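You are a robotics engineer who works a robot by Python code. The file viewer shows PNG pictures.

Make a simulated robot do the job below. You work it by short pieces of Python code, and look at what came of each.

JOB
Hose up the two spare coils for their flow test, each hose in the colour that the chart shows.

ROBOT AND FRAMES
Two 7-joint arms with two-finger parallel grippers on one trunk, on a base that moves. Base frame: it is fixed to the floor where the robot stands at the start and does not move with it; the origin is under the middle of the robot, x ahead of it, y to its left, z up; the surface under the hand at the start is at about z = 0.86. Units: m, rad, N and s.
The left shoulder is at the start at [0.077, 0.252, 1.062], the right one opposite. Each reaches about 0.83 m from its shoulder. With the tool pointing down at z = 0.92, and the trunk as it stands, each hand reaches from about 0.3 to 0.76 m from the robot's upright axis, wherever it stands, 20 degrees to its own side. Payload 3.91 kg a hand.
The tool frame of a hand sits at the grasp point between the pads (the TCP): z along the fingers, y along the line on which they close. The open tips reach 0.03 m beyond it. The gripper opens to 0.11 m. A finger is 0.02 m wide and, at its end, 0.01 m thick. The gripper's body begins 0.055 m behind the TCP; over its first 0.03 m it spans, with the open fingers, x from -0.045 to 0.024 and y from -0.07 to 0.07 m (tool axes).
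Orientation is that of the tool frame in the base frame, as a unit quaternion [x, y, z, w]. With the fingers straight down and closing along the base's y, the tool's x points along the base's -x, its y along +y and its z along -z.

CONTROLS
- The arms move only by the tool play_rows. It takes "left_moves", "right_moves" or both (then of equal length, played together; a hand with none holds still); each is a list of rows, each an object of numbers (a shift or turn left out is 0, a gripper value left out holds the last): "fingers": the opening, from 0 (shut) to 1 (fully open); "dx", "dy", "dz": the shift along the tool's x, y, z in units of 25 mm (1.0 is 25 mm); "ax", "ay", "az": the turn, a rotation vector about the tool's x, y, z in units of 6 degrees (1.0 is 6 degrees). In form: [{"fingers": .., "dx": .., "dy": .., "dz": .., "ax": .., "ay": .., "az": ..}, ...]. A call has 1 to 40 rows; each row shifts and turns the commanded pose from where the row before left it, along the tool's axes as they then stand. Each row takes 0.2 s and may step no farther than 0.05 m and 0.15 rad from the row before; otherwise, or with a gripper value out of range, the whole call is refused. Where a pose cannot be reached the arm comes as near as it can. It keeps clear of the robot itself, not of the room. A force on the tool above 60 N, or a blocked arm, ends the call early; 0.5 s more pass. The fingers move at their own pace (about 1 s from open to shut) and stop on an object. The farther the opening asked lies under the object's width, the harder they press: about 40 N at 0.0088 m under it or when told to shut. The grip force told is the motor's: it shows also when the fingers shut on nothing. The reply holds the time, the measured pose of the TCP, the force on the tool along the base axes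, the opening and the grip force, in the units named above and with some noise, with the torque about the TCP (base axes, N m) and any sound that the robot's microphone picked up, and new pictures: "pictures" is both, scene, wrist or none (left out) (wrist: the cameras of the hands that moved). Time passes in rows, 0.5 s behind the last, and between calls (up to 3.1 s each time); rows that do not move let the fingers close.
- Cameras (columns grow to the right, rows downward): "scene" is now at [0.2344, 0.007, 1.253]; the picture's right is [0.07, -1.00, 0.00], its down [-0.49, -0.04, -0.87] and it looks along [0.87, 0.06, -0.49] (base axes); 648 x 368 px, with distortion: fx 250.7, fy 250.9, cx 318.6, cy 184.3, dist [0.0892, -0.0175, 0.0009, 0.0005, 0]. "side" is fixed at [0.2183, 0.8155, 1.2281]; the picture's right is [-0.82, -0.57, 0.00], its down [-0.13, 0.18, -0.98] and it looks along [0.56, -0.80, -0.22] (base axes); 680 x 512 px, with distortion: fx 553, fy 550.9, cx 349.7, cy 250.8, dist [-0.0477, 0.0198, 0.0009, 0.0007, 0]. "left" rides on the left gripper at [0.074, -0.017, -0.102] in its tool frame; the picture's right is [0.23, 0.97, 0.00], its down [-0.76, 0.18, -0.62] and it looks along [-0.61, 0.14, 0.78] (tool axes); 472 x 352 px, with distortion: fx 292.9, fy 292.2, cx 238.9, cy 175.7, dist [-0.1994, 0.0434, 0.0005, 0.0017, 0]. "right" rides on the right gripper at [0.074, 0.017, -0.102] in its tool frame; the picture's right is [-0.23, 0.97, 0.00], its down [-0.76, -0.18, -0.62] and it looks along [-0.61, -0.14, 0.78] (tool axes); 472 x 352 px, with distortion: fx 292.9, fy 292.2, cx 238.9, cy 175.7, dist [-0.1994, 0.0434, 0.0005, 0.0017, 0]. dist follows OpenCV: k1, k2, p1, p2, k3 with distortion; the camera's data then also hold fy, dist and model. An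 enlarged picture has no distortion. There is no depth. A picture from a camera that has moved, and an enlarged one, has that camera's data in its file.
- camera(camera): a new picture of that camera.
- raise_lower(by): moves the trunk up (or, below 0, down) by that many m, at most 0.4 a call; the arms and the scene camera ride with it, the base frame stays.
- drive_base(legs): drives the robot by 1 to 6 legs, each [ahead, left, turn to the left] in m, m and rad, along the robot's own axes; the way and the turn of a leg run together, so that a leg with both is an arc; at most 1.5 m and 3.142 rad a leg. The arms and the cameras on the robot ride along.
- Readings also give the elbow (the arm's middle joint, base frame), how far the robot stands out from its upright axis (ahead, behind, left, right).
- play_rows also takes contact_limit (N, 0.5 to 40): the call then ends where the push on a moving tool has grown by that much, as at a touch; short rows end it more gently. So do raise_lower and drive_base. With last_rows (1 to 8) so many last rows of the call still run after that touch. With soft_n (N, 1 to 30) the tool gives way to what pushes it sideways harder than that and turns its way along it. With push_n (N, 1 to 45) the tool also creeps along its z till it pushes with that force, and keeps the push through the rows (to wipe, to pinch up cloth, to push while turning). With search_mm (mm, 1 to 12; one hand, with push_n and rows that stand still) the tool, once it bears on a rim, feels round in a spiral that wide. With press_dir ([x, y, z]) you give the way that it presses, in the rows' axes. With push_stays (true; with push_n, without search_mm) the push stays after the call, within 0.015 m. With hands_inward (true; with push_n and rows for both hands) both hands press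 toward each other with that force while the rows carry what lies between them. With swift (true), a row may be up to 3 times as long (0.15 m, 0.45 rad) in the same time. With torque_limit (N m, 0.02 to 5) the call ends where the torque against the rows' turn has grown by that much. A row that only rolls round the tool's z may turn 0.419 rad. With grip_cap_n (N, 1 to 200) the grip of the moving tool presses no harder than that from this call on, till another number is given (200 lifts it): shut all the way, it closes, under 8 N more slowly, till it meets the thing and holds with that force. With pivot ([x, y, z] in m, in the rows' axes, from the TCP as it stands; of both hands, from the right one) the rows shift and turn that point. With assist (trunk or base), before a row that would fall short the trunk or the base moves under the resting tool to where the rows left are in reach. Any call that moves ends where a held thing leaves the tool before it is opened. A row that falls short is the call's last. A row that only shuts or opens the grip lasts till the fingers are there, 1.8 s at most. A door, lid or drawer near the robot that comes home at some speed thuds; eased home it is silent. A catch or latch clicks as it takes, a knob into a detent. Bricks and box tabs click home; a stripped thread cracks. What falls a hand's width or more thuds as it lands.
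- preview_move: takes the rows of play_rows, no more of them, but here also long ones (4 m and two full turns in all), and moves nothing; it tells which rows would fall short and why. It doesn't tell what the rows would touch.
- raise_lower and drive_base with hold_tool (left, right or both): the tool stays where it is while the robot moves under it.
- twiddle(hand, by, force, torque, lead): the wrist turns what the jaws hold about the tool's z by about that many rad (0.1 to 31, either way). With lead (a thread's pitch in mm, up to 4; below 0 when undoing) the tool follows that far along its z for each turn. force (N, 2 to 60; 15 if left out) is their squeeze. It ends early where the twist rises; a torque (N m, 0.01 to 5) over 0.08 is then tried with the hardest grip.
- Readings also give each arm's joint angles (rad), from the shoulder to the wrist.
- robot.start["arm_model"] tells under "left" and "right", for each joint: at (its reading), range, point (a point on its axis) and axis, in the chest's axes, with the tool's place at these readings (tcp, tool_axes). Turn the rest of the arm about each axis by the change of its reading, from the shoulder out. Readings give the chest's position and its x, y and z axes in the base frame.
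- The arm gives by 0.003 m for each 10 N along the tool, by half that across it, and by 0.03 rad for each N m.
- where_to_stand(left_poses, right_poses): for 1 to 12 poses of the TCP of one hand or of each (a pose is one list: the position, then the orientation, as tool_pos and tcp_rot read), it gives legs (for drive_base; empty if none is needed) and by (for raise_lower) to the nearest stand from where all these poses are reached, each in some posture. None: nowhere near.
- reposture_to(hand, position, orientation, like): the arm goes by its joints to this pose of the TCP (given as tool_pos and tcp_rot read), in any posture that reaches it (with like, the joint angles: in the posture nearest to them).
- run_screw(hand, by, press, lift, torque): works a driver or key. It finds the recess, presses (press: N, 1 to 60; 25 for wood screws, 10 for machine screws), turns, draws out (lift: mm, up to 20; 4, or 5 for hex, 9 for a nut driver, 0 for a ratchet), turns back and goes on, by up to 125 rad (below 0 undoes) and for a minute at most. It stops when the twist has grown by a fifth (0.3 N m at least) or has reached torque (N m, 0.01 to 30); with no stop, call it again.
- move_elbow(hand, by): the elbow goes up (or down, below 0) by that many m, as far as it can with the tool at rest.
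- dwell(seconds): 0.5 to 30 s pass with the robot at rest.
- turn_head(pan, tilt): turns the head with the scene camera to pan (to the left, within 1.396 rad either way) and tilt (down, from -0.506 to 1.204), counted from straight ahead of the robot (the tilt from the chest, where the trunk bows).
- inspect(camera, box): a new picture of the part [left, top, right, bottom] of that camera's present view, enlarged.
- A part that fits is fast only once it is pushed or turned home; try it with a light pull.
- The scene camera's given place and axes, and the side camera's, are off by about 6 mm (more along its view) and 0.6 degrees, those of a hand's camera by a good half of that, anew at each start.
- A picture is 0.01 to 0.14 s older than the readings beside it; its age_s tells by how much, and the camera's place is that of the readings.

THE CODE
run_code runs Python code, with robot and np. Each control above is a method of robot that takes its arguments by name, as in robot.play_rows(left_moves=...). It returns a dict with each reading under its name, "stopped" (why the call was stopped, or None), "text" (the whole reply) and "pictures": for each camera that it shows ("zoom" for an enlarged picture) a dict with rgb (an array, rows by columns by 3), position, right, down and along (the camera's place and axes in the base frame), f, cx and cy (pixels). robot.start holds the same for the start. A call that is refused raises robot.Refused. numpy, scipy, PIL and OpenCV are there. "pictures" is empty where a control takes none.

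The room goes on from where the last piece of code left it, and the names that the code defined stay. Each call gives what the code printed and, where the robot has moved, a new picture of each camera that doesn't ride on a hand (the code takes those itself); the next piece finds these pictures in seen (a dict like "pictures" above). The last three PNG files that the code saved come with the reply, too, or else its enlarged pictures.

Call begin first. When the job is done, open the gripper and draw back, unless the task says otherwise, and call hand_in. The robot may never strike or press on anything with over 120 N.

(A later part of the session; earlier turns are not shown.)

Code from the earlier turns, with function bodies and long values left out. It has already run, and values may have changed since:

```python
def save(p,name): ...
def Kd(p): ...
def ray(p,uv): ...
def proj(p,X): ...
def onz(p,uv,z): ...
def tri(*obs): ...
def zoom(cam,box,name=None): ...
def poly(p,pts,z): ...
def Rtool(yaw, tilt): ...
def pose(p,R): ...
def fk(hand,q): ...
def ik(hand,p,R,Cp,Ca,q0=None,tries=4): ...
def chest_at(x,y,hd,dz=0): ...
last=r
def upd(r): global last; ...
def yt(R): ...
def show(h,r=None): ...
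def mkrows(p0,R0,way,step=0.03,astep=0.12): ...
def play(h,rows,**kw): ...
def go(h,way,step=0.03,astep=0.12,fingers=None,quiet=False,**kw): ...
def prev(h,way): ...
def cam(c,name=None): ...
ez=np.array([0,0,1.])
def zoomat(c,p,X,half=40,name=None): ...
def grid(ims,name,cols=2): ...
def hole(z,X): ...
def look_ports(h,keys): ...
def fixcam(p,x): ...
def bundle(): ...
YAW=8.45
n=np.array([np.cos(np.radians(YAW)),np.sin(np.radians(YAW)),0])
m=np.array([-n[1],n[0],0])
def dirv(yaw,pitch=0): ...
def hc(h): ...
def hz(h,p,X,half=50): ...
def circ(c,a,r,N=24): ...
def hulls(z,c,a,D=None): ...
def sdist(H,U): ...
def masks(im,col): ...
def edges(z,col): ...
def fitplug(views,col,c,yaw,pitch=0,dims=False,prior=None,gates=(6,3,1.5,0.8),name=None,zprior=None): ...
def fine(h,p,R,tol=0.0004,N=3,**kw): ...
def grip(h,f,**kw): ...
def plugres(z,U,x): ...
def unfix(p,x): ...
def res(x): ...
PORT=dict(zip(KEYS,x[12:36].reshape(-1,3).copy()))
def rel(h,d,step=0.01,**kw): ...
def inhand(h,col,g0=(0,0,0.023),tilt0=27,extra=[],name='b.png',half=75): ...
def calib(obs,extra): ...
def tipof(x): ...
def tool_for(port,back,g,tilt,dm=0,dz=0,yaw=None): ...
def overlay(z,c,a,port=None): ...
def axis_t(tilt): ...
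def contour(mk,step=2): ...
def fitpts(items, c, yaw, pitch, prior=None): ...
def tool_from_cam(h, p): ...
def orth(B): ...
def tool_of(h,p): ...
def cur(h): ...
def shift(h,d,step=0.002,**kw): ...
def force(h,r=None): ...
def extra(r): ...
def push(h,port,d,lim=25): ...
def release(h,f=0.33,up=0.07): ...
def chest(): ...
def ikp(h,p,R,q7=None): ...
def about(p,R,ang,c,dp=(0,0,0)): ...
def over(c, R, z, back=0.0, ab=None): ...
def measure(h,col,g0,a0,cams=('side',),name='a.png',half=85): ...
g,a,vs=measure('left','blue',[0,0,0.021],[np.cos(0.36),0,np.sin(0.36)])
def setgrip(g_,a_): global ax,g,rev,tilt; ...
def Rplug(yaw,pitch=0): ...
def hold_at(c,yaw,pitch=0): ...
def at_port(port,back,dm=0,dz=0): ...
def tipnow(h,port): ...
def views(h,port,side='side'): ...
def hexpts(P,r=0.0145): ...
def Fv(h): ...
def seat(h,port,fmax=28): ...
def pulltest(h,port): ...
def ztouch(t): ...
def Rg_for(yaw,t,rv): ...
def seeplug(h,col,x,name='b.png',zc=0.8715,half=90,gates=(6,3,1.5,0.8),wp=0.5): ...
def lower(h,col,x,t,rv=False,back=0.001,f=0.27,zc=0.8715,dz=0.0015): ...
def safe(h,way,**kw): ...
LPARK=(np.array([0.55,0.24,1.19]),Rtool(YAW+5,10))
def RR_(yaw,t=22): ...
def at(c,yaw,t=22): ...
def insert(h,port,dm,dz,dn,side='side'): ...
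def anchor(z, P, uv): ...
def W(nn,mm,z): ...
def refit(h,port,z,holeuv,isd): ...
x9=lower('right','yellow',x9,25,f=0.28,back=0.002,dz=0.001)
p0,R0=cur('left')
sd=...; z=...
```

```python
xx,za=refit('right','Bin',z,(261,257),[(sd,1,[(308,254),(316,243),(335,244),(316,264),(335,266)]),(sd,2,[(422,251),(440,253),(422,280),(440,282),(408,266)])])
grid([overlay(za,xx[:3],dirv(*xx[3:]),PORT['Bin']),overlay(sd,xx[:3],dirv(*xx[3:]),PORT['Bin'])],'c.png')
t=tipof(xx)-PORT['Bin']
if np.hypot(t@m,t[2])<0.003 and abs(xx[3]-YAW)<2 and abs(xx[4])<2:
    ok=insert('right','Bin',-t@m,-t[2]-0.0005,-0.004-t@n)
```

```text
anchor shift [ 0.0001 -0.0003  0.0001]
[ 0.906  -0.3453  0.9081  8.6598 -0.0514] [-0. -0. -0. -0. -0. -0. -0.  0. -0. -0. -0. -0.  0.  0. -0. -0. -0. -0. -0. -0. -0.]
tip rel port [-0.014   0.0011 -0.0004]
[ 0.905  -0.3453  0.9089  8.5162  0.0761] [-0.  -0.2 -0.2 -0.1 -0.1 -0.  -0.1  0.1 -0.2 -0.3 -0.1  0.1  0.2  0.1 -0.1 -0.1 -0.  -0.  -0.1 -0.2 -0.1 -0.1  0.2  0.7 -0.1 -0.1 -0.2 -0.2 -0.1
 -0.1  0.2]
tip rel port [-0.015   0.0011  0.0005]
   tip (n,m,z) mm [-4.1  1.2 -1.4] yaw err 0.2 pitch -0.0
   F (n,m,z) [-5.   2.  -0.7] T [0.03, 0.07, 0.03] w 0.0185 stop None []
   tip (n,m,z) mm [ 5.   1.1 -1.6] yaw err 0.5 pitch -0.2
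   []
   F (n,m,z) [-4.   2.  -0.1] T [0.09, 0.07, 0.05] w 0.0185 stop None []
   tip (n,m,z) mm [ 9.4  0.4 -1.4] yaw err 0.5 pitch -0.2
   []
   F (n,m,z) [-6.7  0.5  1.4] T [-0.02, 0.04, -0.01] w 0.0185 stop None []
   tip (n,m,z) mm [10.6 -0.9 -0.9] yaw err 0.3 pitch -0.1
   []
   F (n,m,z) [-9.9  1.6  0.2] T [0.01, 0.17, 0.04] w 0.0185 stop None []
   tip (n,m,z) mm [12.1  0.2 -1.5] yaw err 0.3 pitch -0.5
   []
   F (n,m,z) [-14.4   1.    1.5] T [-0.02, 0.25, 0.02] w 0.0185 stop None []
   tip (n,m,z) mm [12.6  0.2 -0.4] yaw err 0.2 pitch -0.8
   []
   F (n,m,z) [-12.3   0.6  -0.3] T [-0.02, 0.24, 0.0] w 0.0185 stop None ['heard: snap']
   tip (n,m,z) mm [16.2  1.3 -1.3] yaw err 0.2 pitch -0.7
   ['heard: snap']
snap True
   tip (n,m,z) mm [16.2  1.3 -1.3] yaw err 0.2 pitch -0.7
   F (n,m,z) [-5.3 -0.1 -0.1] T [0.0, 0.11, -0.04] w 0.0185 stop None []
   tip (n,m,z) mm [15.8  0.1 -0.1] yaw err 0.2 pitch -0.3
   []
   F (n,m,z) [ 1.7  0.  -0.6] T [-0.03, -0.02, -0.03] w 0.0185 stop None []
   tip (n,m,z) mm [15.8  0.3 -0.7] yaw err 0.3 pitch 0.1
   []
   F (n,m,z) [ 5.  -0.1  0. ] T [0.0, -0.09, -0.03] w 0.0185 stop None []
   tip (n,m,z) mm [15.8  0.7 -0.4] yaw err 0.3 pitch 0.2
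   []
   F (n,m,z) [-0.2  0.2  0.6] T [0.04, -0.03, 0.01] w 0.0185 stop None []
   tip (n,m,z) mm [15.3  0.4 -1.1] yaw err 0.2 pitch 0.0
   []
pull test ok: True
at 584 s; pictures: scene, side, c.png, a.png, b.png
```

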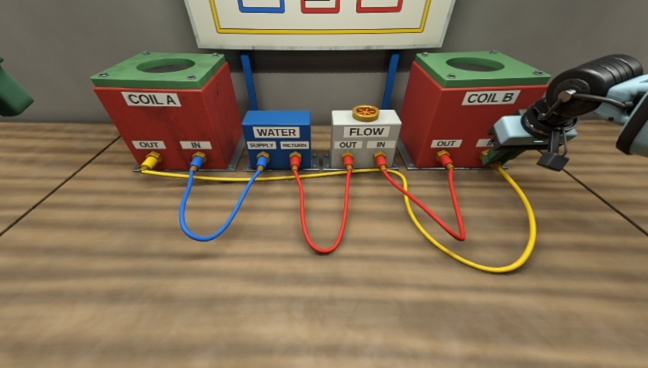

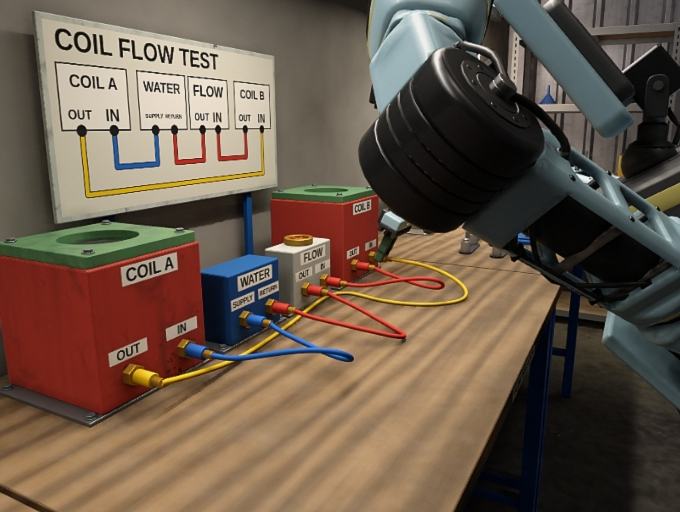

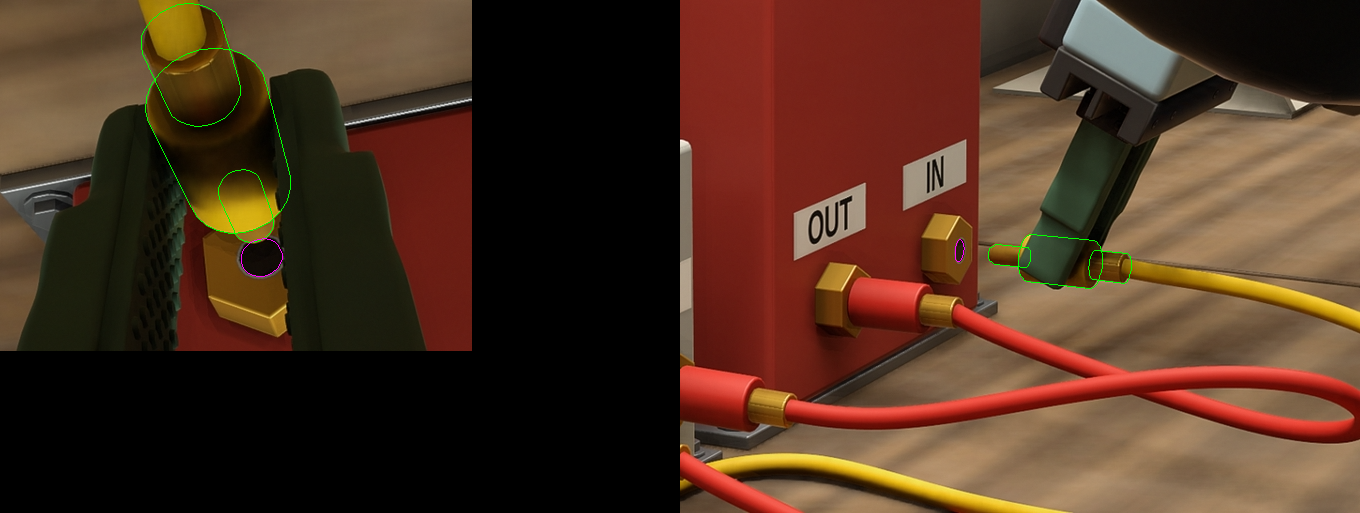

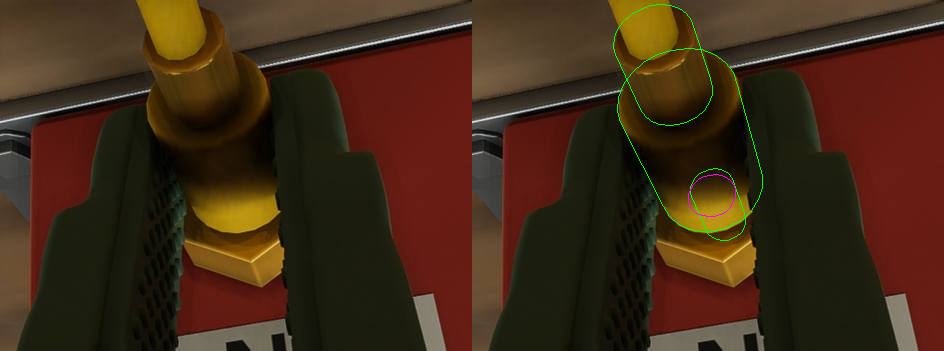

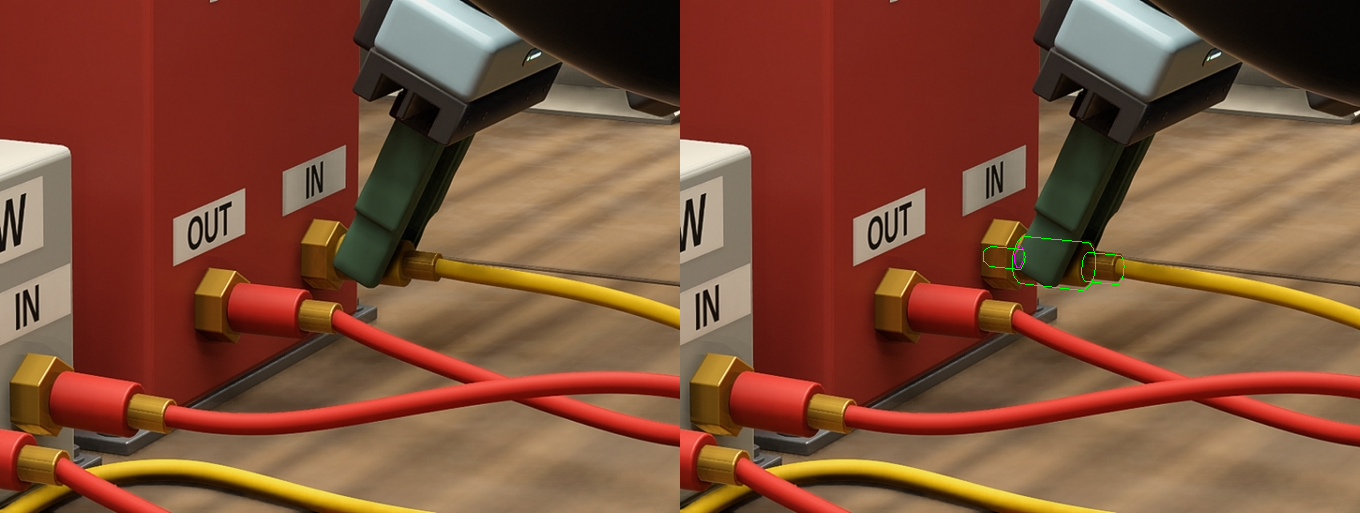

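```python
release('right')
safe('right',(np.array([0.66,-0.36,1.12]),Rtool(YAW-15,15)),fingers=0.6)
robot.dwell(seconds=3)
a1=zoom('scene',[125,125,325,255]); a2=zoom('scene',[320,125,560,285]); grid([a1,a2],'a.png')
b1=zoom('side',[105,285,305,410]); b2=zoom('side',[275,230,425,340]); grid([b1,b2],'b.png')
```

```text
right t 587.7 p [0.8707, -0.3517, 1.0306] ytr (8.71, 24.9, 0.07) F [-0.6, -0.1, 0.1] T [0.01, -0.01, -0.01] w 0.0366 0.0 q [2.615, 0.923, -1.88, 1.408, -1.491, 1.3, -2.69] stop None
    ["right joints allow a turn about the tool's z of: [5.585, -0.175]"]
    err [0.0002 0.0015 0.0004] [0.11 0.02 0.1 ]
preview: every row is in reach
right t 589.7 p [0.6608, -0.3594, 1.1188] ytr (-6.82, 15.08, -0.02) F [0.6, -0.5, -0.7] T [-0.01, -0.02, -0.01] w 0.0668 0.2 q [2.77, 1.192, -1.546, 1.962, -1.333, 1.909, -2.1] stop None
    ["right joints allow a turn about the tool's z of: [5.061, -0.873]"]
    err [ 0.0002  0.0004 -0.0013] [-0.07  0.03 -0.27]
at 593 s; pictures: scene, side, a.png, b.png
```

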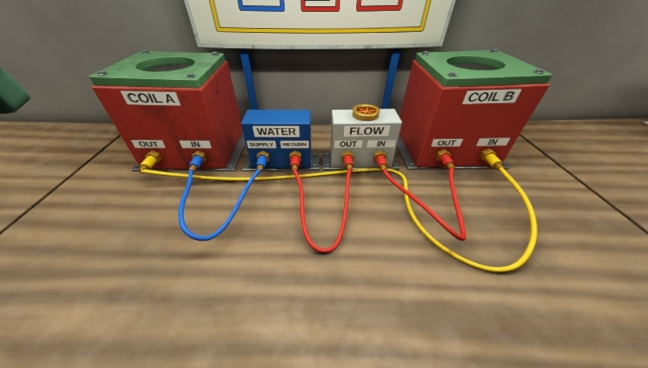

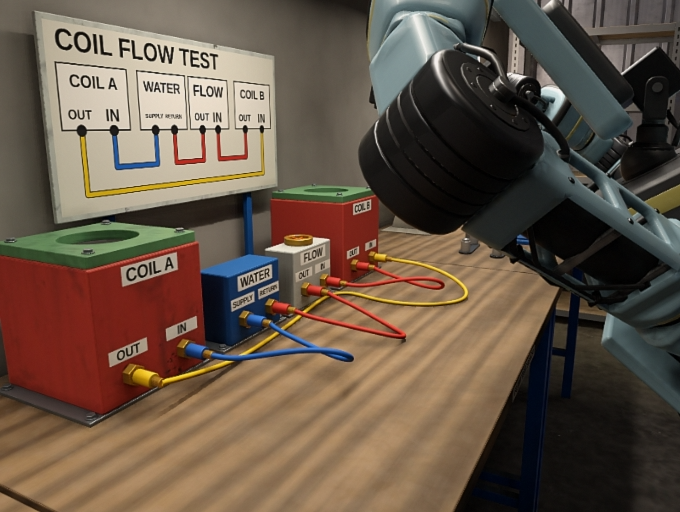

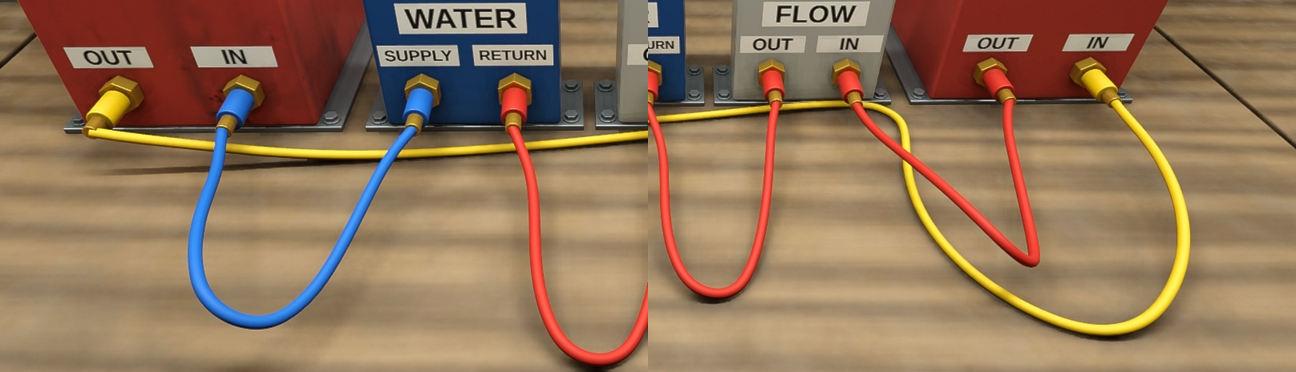

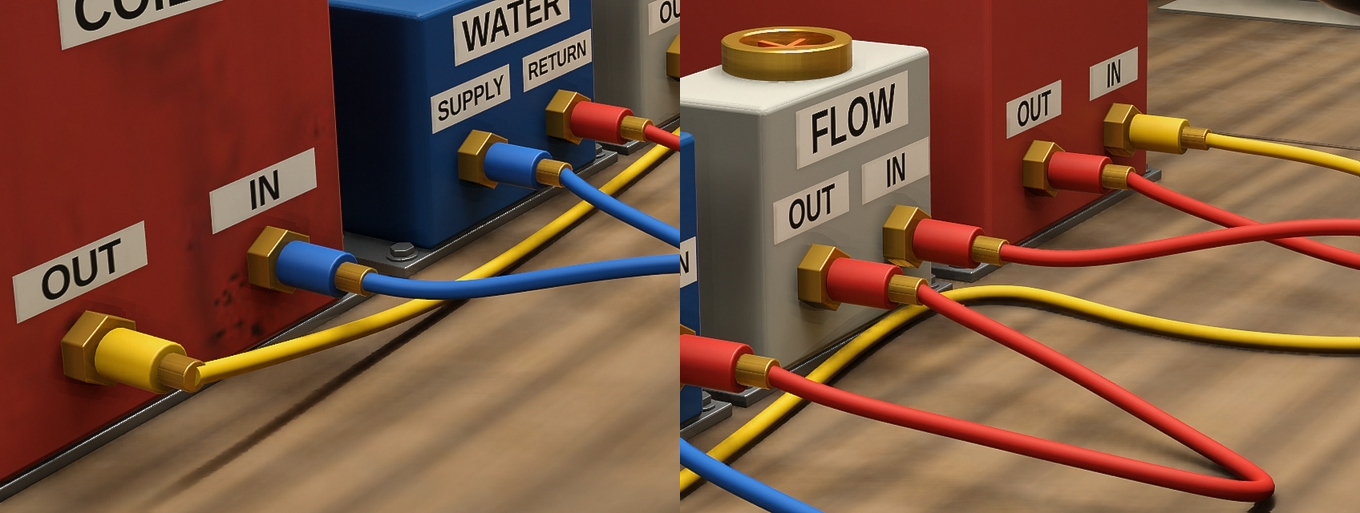

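```python
ps=hc('scene'); q=onz(ps,(279,178),0.865); print(q@n,q@m)
R=Rtool(YAW,22)
ft=lambda nn,mm,z: (W(nn,mm,z)-R.apply([0,0,0.03]),R)   # middle of the fingertips
safe('left',[ft(0.78,0.009,0.98),ft(0.84,0.009,0.935)],fingers=0.0,step=0.02)
p=hc('left'); save(p,'a.png'); z=hz('left',p,W(0.85,0.009,0.865),110); save(z,'b.png')
sl,_,_=masks(z['rgb'],'yellow')
for nn in np.arange(0.80,0.90,0.004):
    u=proj(z,W(nn,0.009,0.866)).round().astype(int)
    if 0<=u[0]<472 and 0<=u[1]<351 and sl[u[1],u[0]]: print('yellow at',round(nn,3))
```

```text
0.8740274989317977 0.011444930331850088
preview: every row is in reach
left t 597.1 p [0.8149, 0.1284, 0.9602] ytr (8.77, 21.75, 0.07) F [-0.2, -1.1, -0.1] T [0.0, -0.03, 0.03] w 0.0001 28.4 q [2.309, 0.346, -1.62, 1.356, -1.737, 1.422, -2.094] stop None
    ["left joints allow a turn about the tool's z of: [0.873, -5.585]"]
    err [-0.0018 -0.0019 -0.002 ] [-0.02  0.28  0.2 ]
yellow at 0.872
yellow at 0.876
at 597 s; pictures: scene, side, a.png, b.png
```

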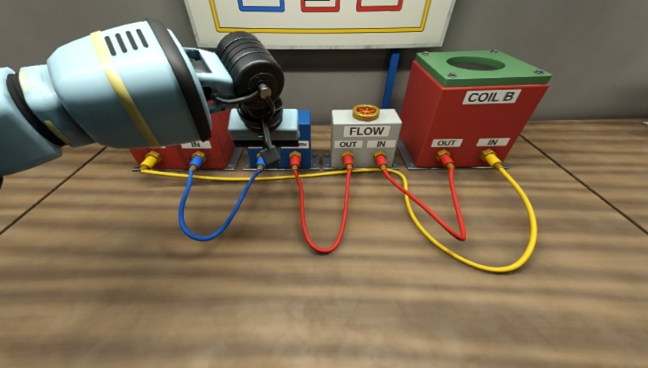

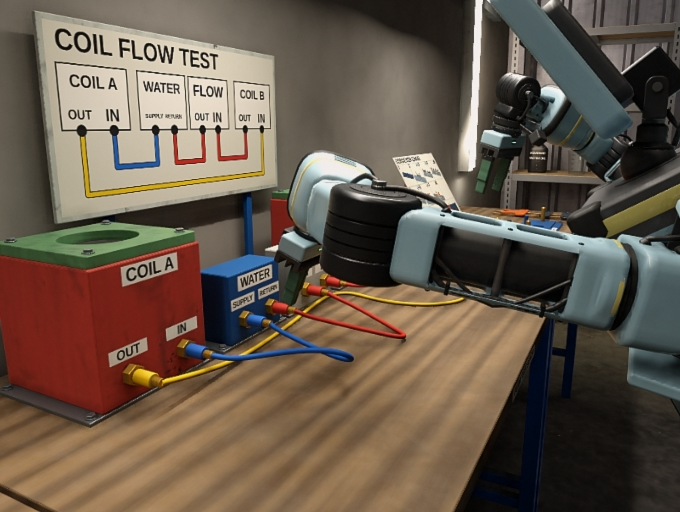

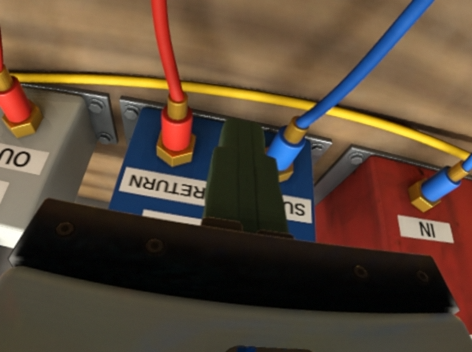

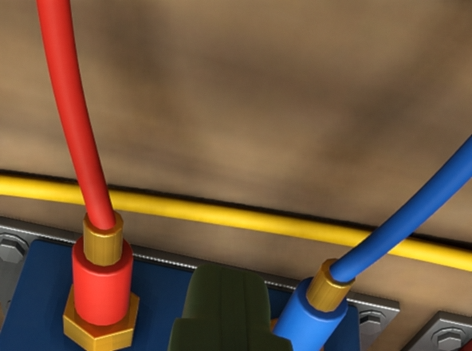

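```python
safe('left',[ft(0.80,0.02,0.96),ft(0.80,0.246,0.96),ft(0.845,0.246,0.935)],step=0.02)
z=hz('left',hc('left'),W(0.85,0.246,0.895),110); sd=hz('side',hc('side'),W(0.85,0.246,0.90),70); grid([z,sd],'a.png')
m1=masks(z['rgb'],'yellow')[0]; m2=masks(sd['rgb'],'yellow')[0]; hit=[]
for nn in np.arange(0.82,0.89,0.001):
    for zz in np.arange(0.87,0.915,0.001):
        X=W(nn,0.246,zz); u=proj(z,X).round().astype(int); v=proj(sd,X).round().astype(int)
        if 0<=u[0]<472 and 0<=u[1]<351 and 0<=v[0]<680 and 0<=v[1]<512 and m1[u[1],u[0]] and m2[v[1],v[0]]: hit.append((nn,zz))
print(np.array(hit).mean(0),np.array(hit).min(0),np.array(hit).max(0))
```

```text
preview: every row is in reach
left t 601.2 p [0.7915, 0.3669, 0.963] ytr (8.28, 22.07, -0.1) F [0.5, -0.5, 1.1] T [-0.01, 0.0, -0.01] w 0.0001 28.8 q [2.29, 0.834, -1.609, 1.422, -1.695, 1.351, -2.524] stop None
    ["left joints allow a turn about the tool's z of: [0.349, -5.585]"]
    err [ 0.0045  0.003  -0.0006] [-0.07 -0.13 -0.18]
[0.8535 0.8963] [0.842 0.889] [0.865 0.904]
at 601 s; pictures: scene, side, a.png
```

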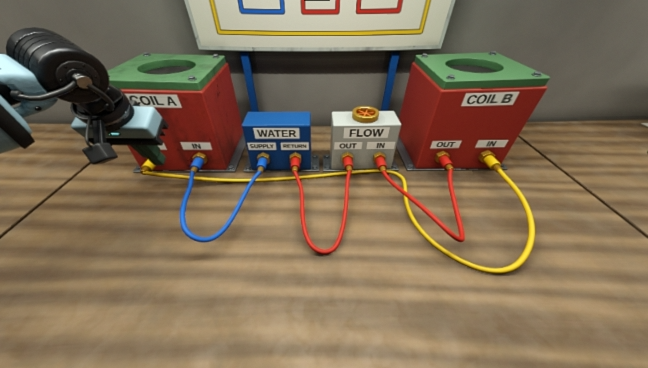

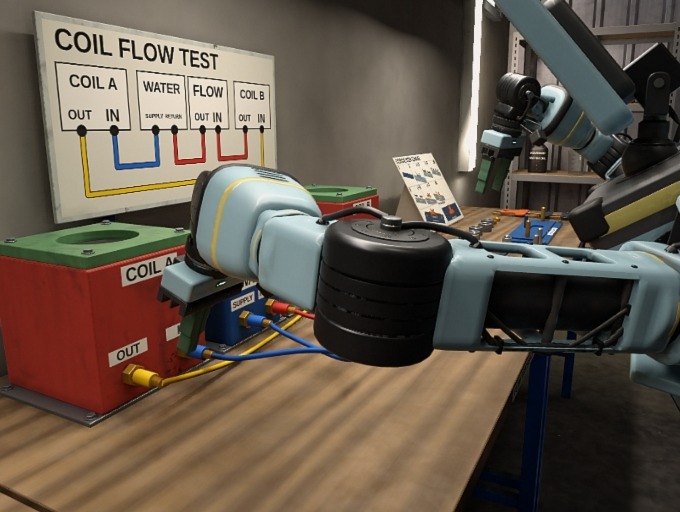

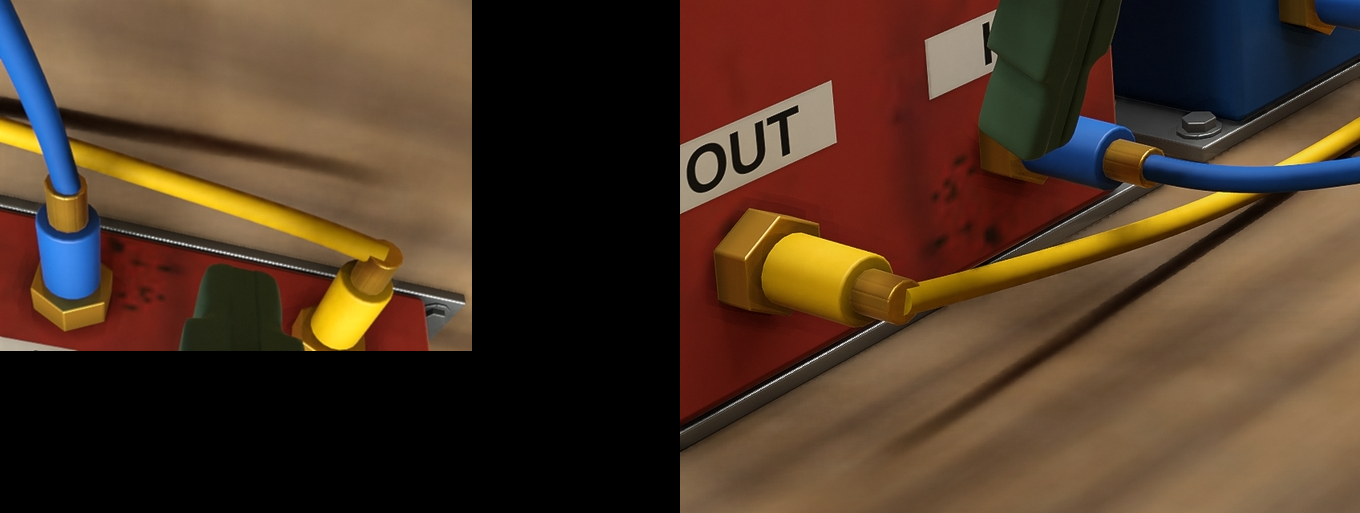

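```python
print(cur('left'))
print(cur('right'))
r=robot.camera(camera='left')
from PIL import Image
Image.fromarray(r['pictures']['left']['rgb']).resize((944,704)).save('l.png')
r=robot.camera(camera='scene')
Image.fromarray(r['pictures']['scene']['rgb']).resize((1296,736)).save('s.png')
r=robot.camera(camera='side')
Image.fromarray(r['pictures']['side']['rgb']).resize((1360,1024)).save('sd.png')
```

```text
(array([0.7931, 0.3688, 0.9623]), Rotation.from_matrix(array([[-0.9167, -0.1438,  0.3729],
                            [-0.1338,  0.9896,  0.0528],
                            [-0.3766, -0.0015, -0.9264]])))
(array([ 0.66  , -0.3584,  1.1191]), Rotation.from_matrix(array([[-0.9594,  0.1172,  0.2566],
                            [ 0.1127,  0.9931, -0.0321],
                            [-0.2586, -0.0019, -0.966 ]])))
at 601 s; pictures: l.png, s.png, sd.png
```

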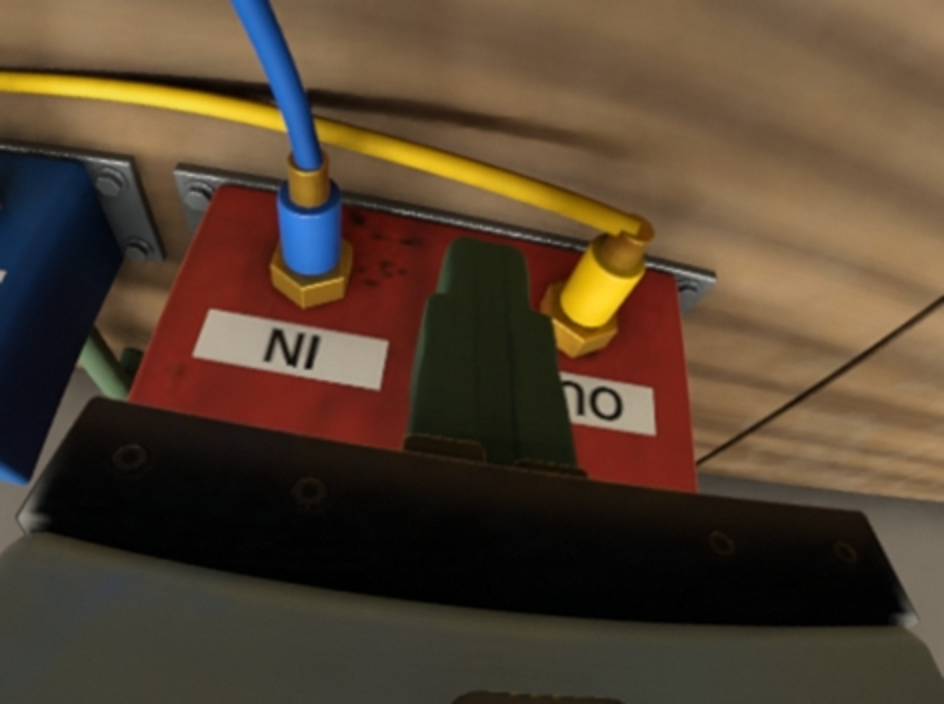

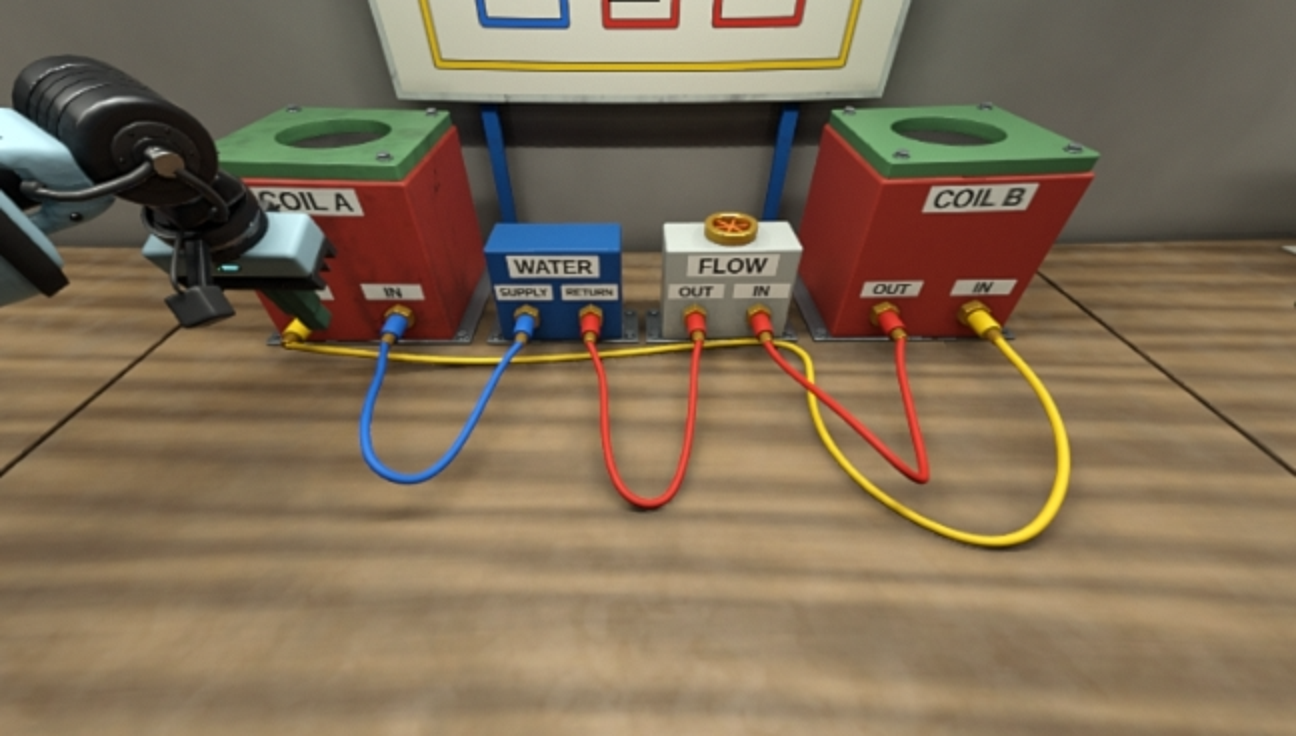

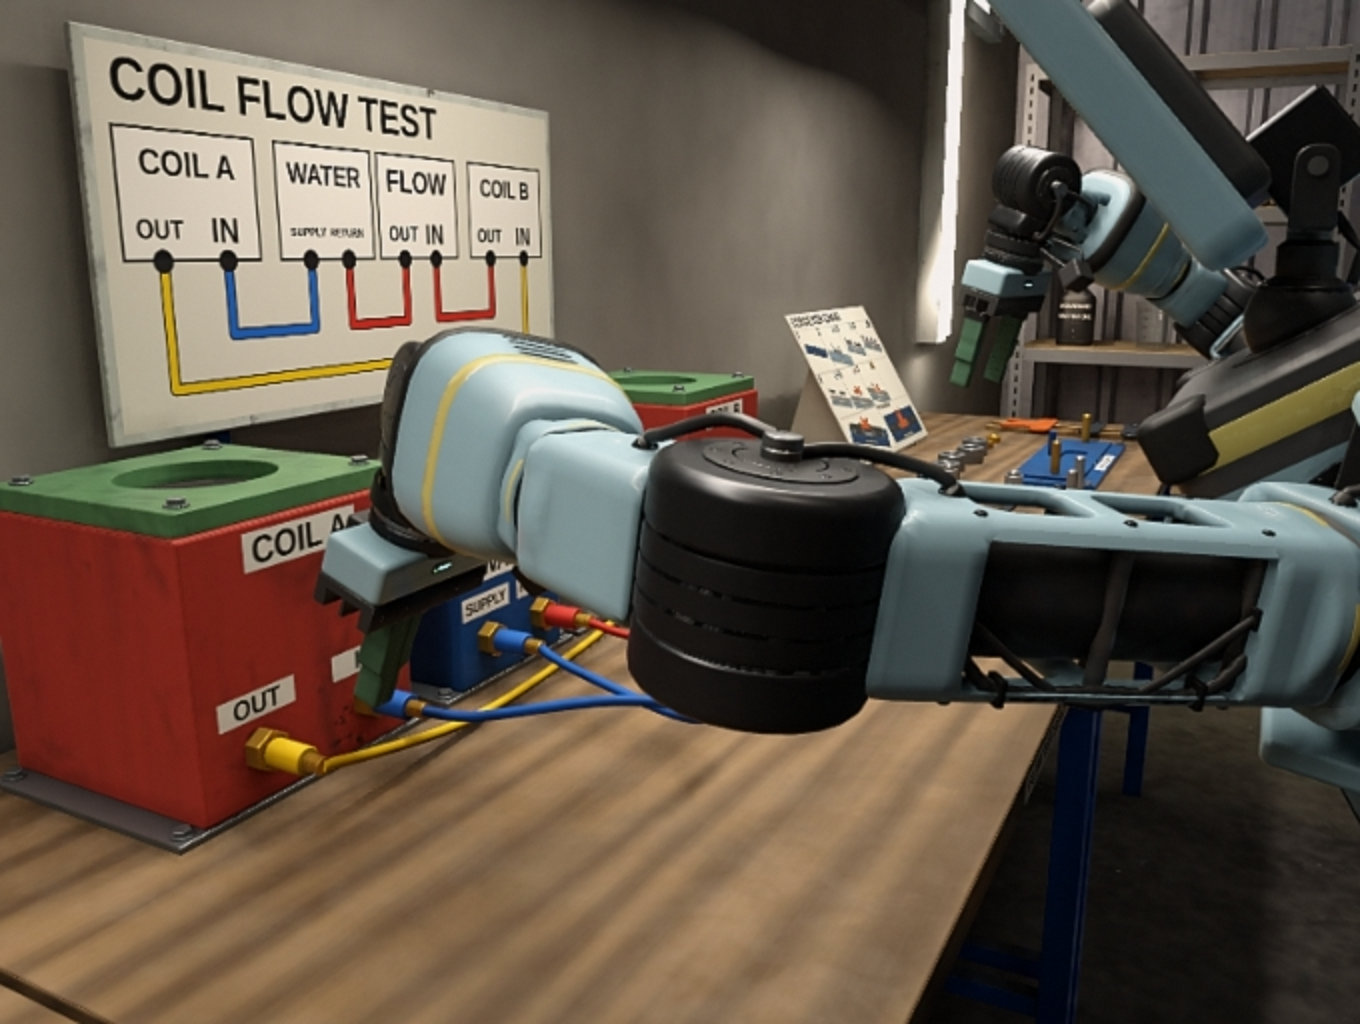

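```python
R=Rtool(YAW,22)
r=safe('left',[ft(0.877,0.246,0.935)],step=0.01,contact_limit=4)
print(r['stopped'])
if not r['stopped']:
    r=safe('left',[ft(0.877,0.246,0.905)],step=0.008,contact_limit=4)
    print(r['stopped'])
r=robot.camera(camera='left')
Image.fromarray(r['pictures']['left']['rgb']).resize((944,704)).save('l.png')
zoom('side',[80,220,300,430],'z.png')
```

```text
preview: every row is in reach
left t 602.6 p [0.8166, 0.3683, 0.9617] ytr (8.28, 22.07, -0.1) F [-0.3, 0.2, -0.1] T [-0.01, -0.04, -0.04] w 0.0001 28.6 q [2.276, 0.757, -1.6, 1.285, -1.686, 1.34, -2.587] stop None
    ["left joints allow a turn about the tool's z of: [0.349, -5.585]"]
    err [-0.0023 -0.0021  0.0003] [-0.05 -0.08 -0.22]
None
preview: every row is in reach
left t 604.2 p [0.8191, 0.3688, 0.9321] ytr (8.77, 22.08, 0.04) F [0.2, 1.1, -0.1] T [0.03, -0.02, 0.0] w 0.0001 28.3 q [2.227, 0.759, -1.611, 1.288, -1.714, 1.29, -2.567] stop None
    ["left joints allow a turn about the tool's z of: [0.349, -5.585]"]
    err [-0.0011  0.0003 -0.0001] [ 0.06 -0.11  0.3 ]
None
at 604 s; pictures: scene, side, l.png, z.png
```

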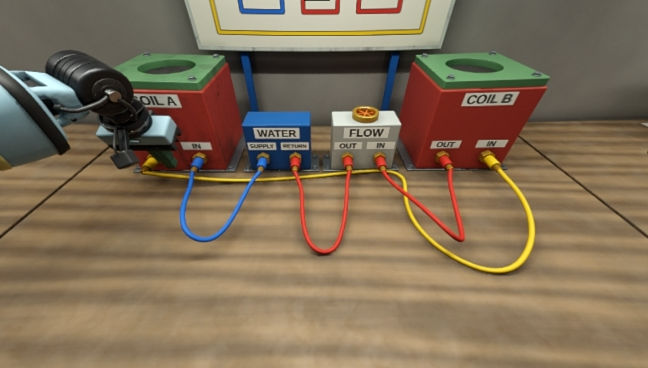

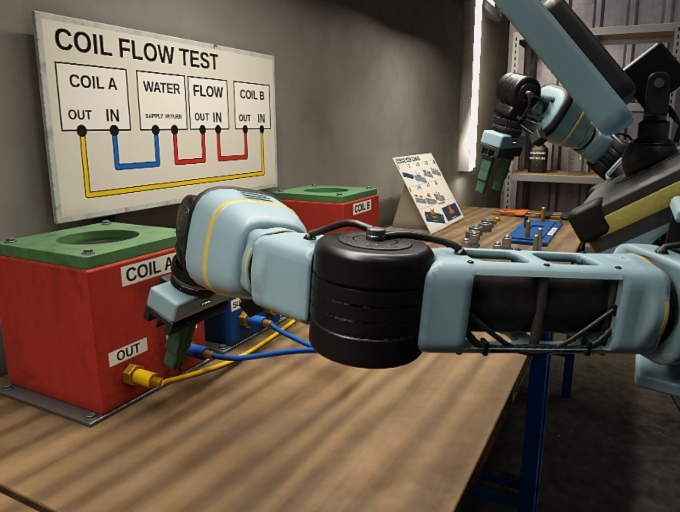

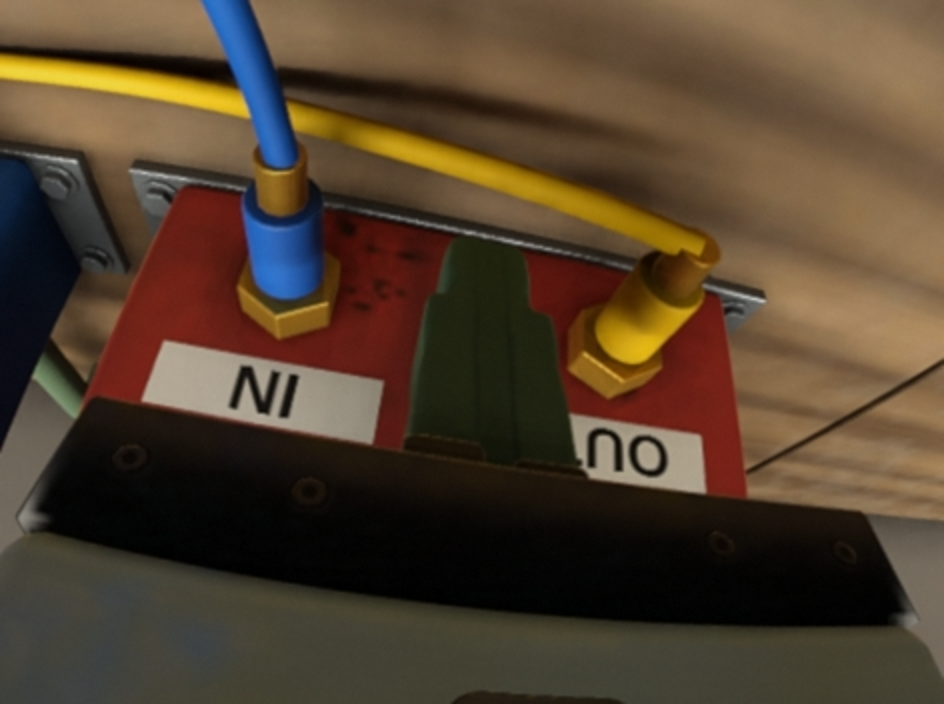

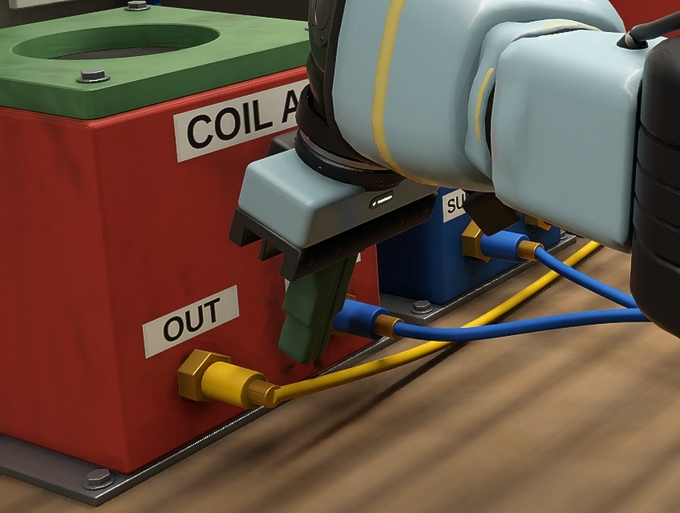

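```python
r=safe('left',[ft(0.879,0.246,0.878)],step=0.008,contact_limit=4)
print(r['stopped'])
if not r['stopped']:
    r=safe('left',[ft(0.85,0.248,0.872),ft(0.80,0.255,0.867)],step=0.008,contact_limit=4)
    print(r['stopped'])
r=robot.camera(camera='left')
Image.fromarray(r['pictures']['left']['rgb']).resize((944,704)).save('l.png')
zoom('side',[80,240,340,470],'z.png')
```

```text
preview: every row is in reach
left t 605.8 p [0.8229, 0.3701, 0.9064] ytr (8.28, 22.07, -0.1) F [1.1, 0.3, 0.8] T [-0.01, 0.01, -0.02] w 0.0001 28.9 q [2.182, 0.754, -1.618, 1.276, -1.731, 1.243, -2.574] stop None
    ["left joints allow a turn about the tool's z of: [0.349, -5.585]"]
    err [ 0.0013 -0.0006  0.0002] [-0.06 -0.18 -0.17]
None
preview: every row is in reach
left t 608.5 p [0.7766, 0.368, 0.8989] ytr (8.64, 21.74, -0.02) F [0.3, -1.7, -0.7] T [0.03, 0.0, 0.01] w 0.0001 28.6 q [2.178, 0.888, -1.623, 1.52, -1.775, 1.26, -2.452] stop stopped in row 8 (left hand): the force on the tool changed by as much as was asked; the commanded pose now lies on the row's line, as far along as the tool got
    ["left joints allow a turn about the tool's z of: [0.524, -5.585]", "stopped in row 8 (left hand): the force on the tool changed by as much as was asked; the commanded pose now lies on the row's line, as far along as the tool got"]
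    err [ 0.0332 -0.0003  0.005 ] [-0.03  0.16  0.18]
stopped in row 8 (left hand): the force on the tool changed by as much as was asked; the commanded pose now lies on the row's line, as far along as the tool got
at 609 s; pictures: scene, side, l.png, z.png
```

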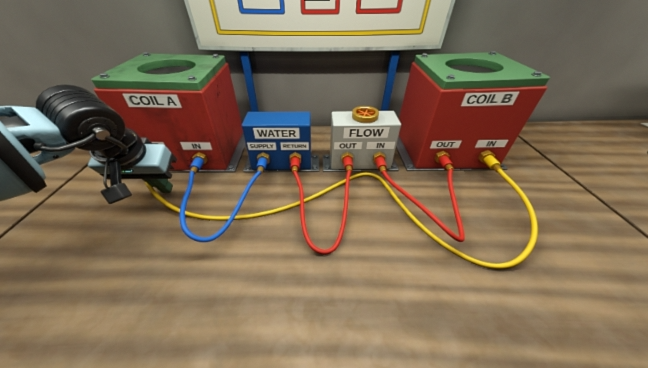

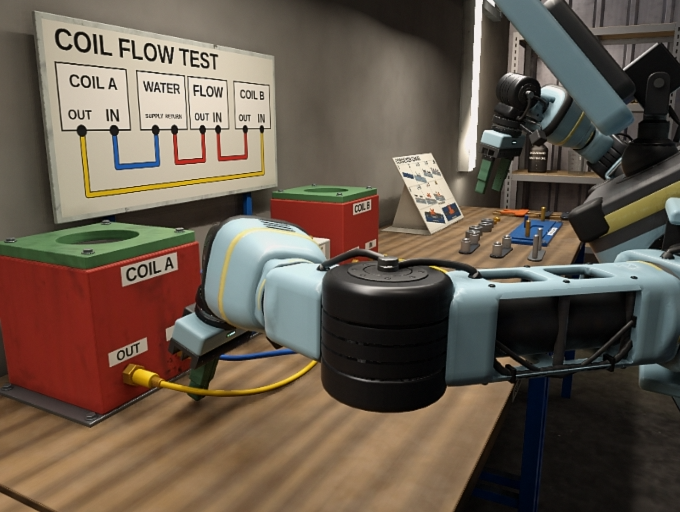

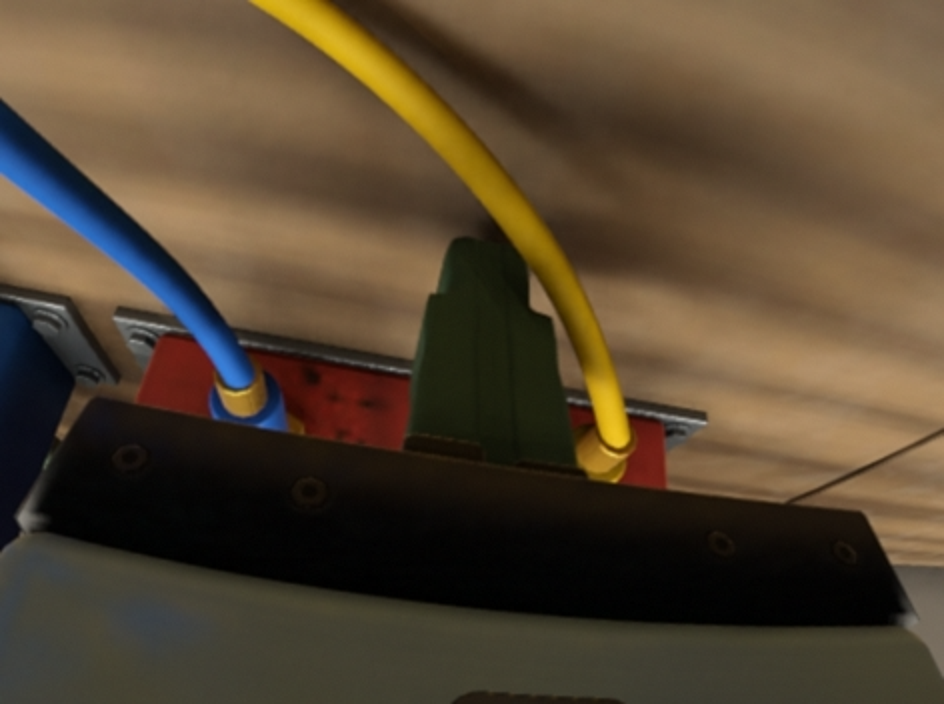

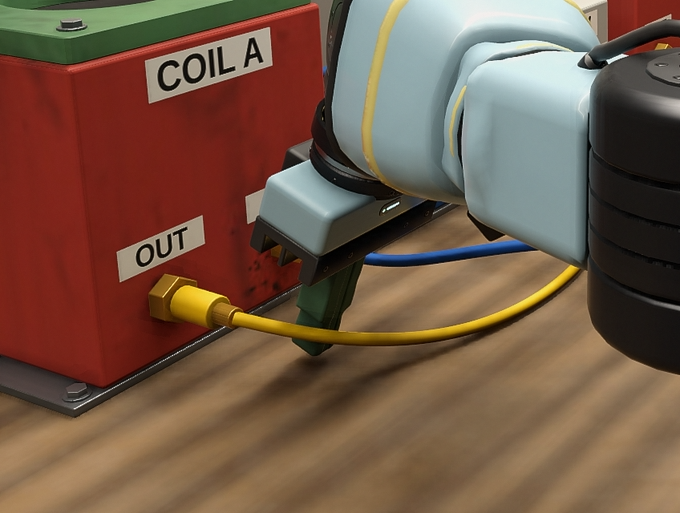

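```python
r=robot.dwell(seconds=0.5); print(r['text'][:900])
r=safe('left',[ft(0.80,0.252,0.868),ft(0.74,0.25,0.867)],step=0.004,contact_limit=5)
print(r['stopped'])
r=robot.camera(camera='left')
Image.fromarray(r['pictures']['left']['rgb']).resize((944,704)).save('l.png')
zoom('scene',[100,120,560,330],'z.png')
```

```text
time_s: 609.1
left_tool_pos: [0.7768, 0.3682, 0.8991]
left_tcp_rot: [-0.076, 0.979, 0.015, 0.189]
left_wrist_force: [0.1, -1.3, -0.5]
left_mean force: [-0.12, -1.18, 0.21]
left_wrist_torque: [-0.03, -0.02, -0.02]
left_gripper_width: 0.0001
left_gripper_force: 28.9
left_joint angles: [2.178, 0.888, -1.623, 1.52, -1.777, 1.26, -2.452]
left_elbow: [0.421, 0.4764, 1.0794]
right_tool_pos: [0.6612, -0.3595, 1.1187]
right_tcp_rot: [0.058, 0.99, -0.007, 0.129]
right_wrist_force: [0.2, -0.5, 0.1]
right_mean force: [-0.07, -0.15, -0.04]
right_wrist_torque: [-0.02, -0.01, -0.02]
right_gripper_width: 0.0668
right_gripper_force: 0.0
right_joint angles: [2.752, 1.196, -1.546, 1.969, -1.34, 1.902, -2.1]
right_elbow: [0.4469, -0.5695, 1.1565]
trunk travel left (down, up): [-0.331, 0.184]
robot x, y, heading: [0.1839, -0.0503, 0.13]
stands out: [0.666, 0.31, 0.56, 0.619]
chest position: [0.2386, -0.0419,
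preview: every row is in reach
left t 614.4 p [0.6855, 0.3545, 0.8932] ytr (8.55, 21.97, 0.09) F [3.2, 1.2, 0.4] T [0.02, -0.07, -0.03] w 0.0001 28.9 q [2.164, 1.112, -1.613, 1.93, -1.854, 1.304, -2.262] stop None
    ["left joints allow a turn about the tool's z of: [0.698, -5.236]"]
    err [ 0.0021  0.0007 -0.0026] [ 0.11 -0.15  0.14]
None
at 614 s; pictures: scene, side, l.png, z.png
```

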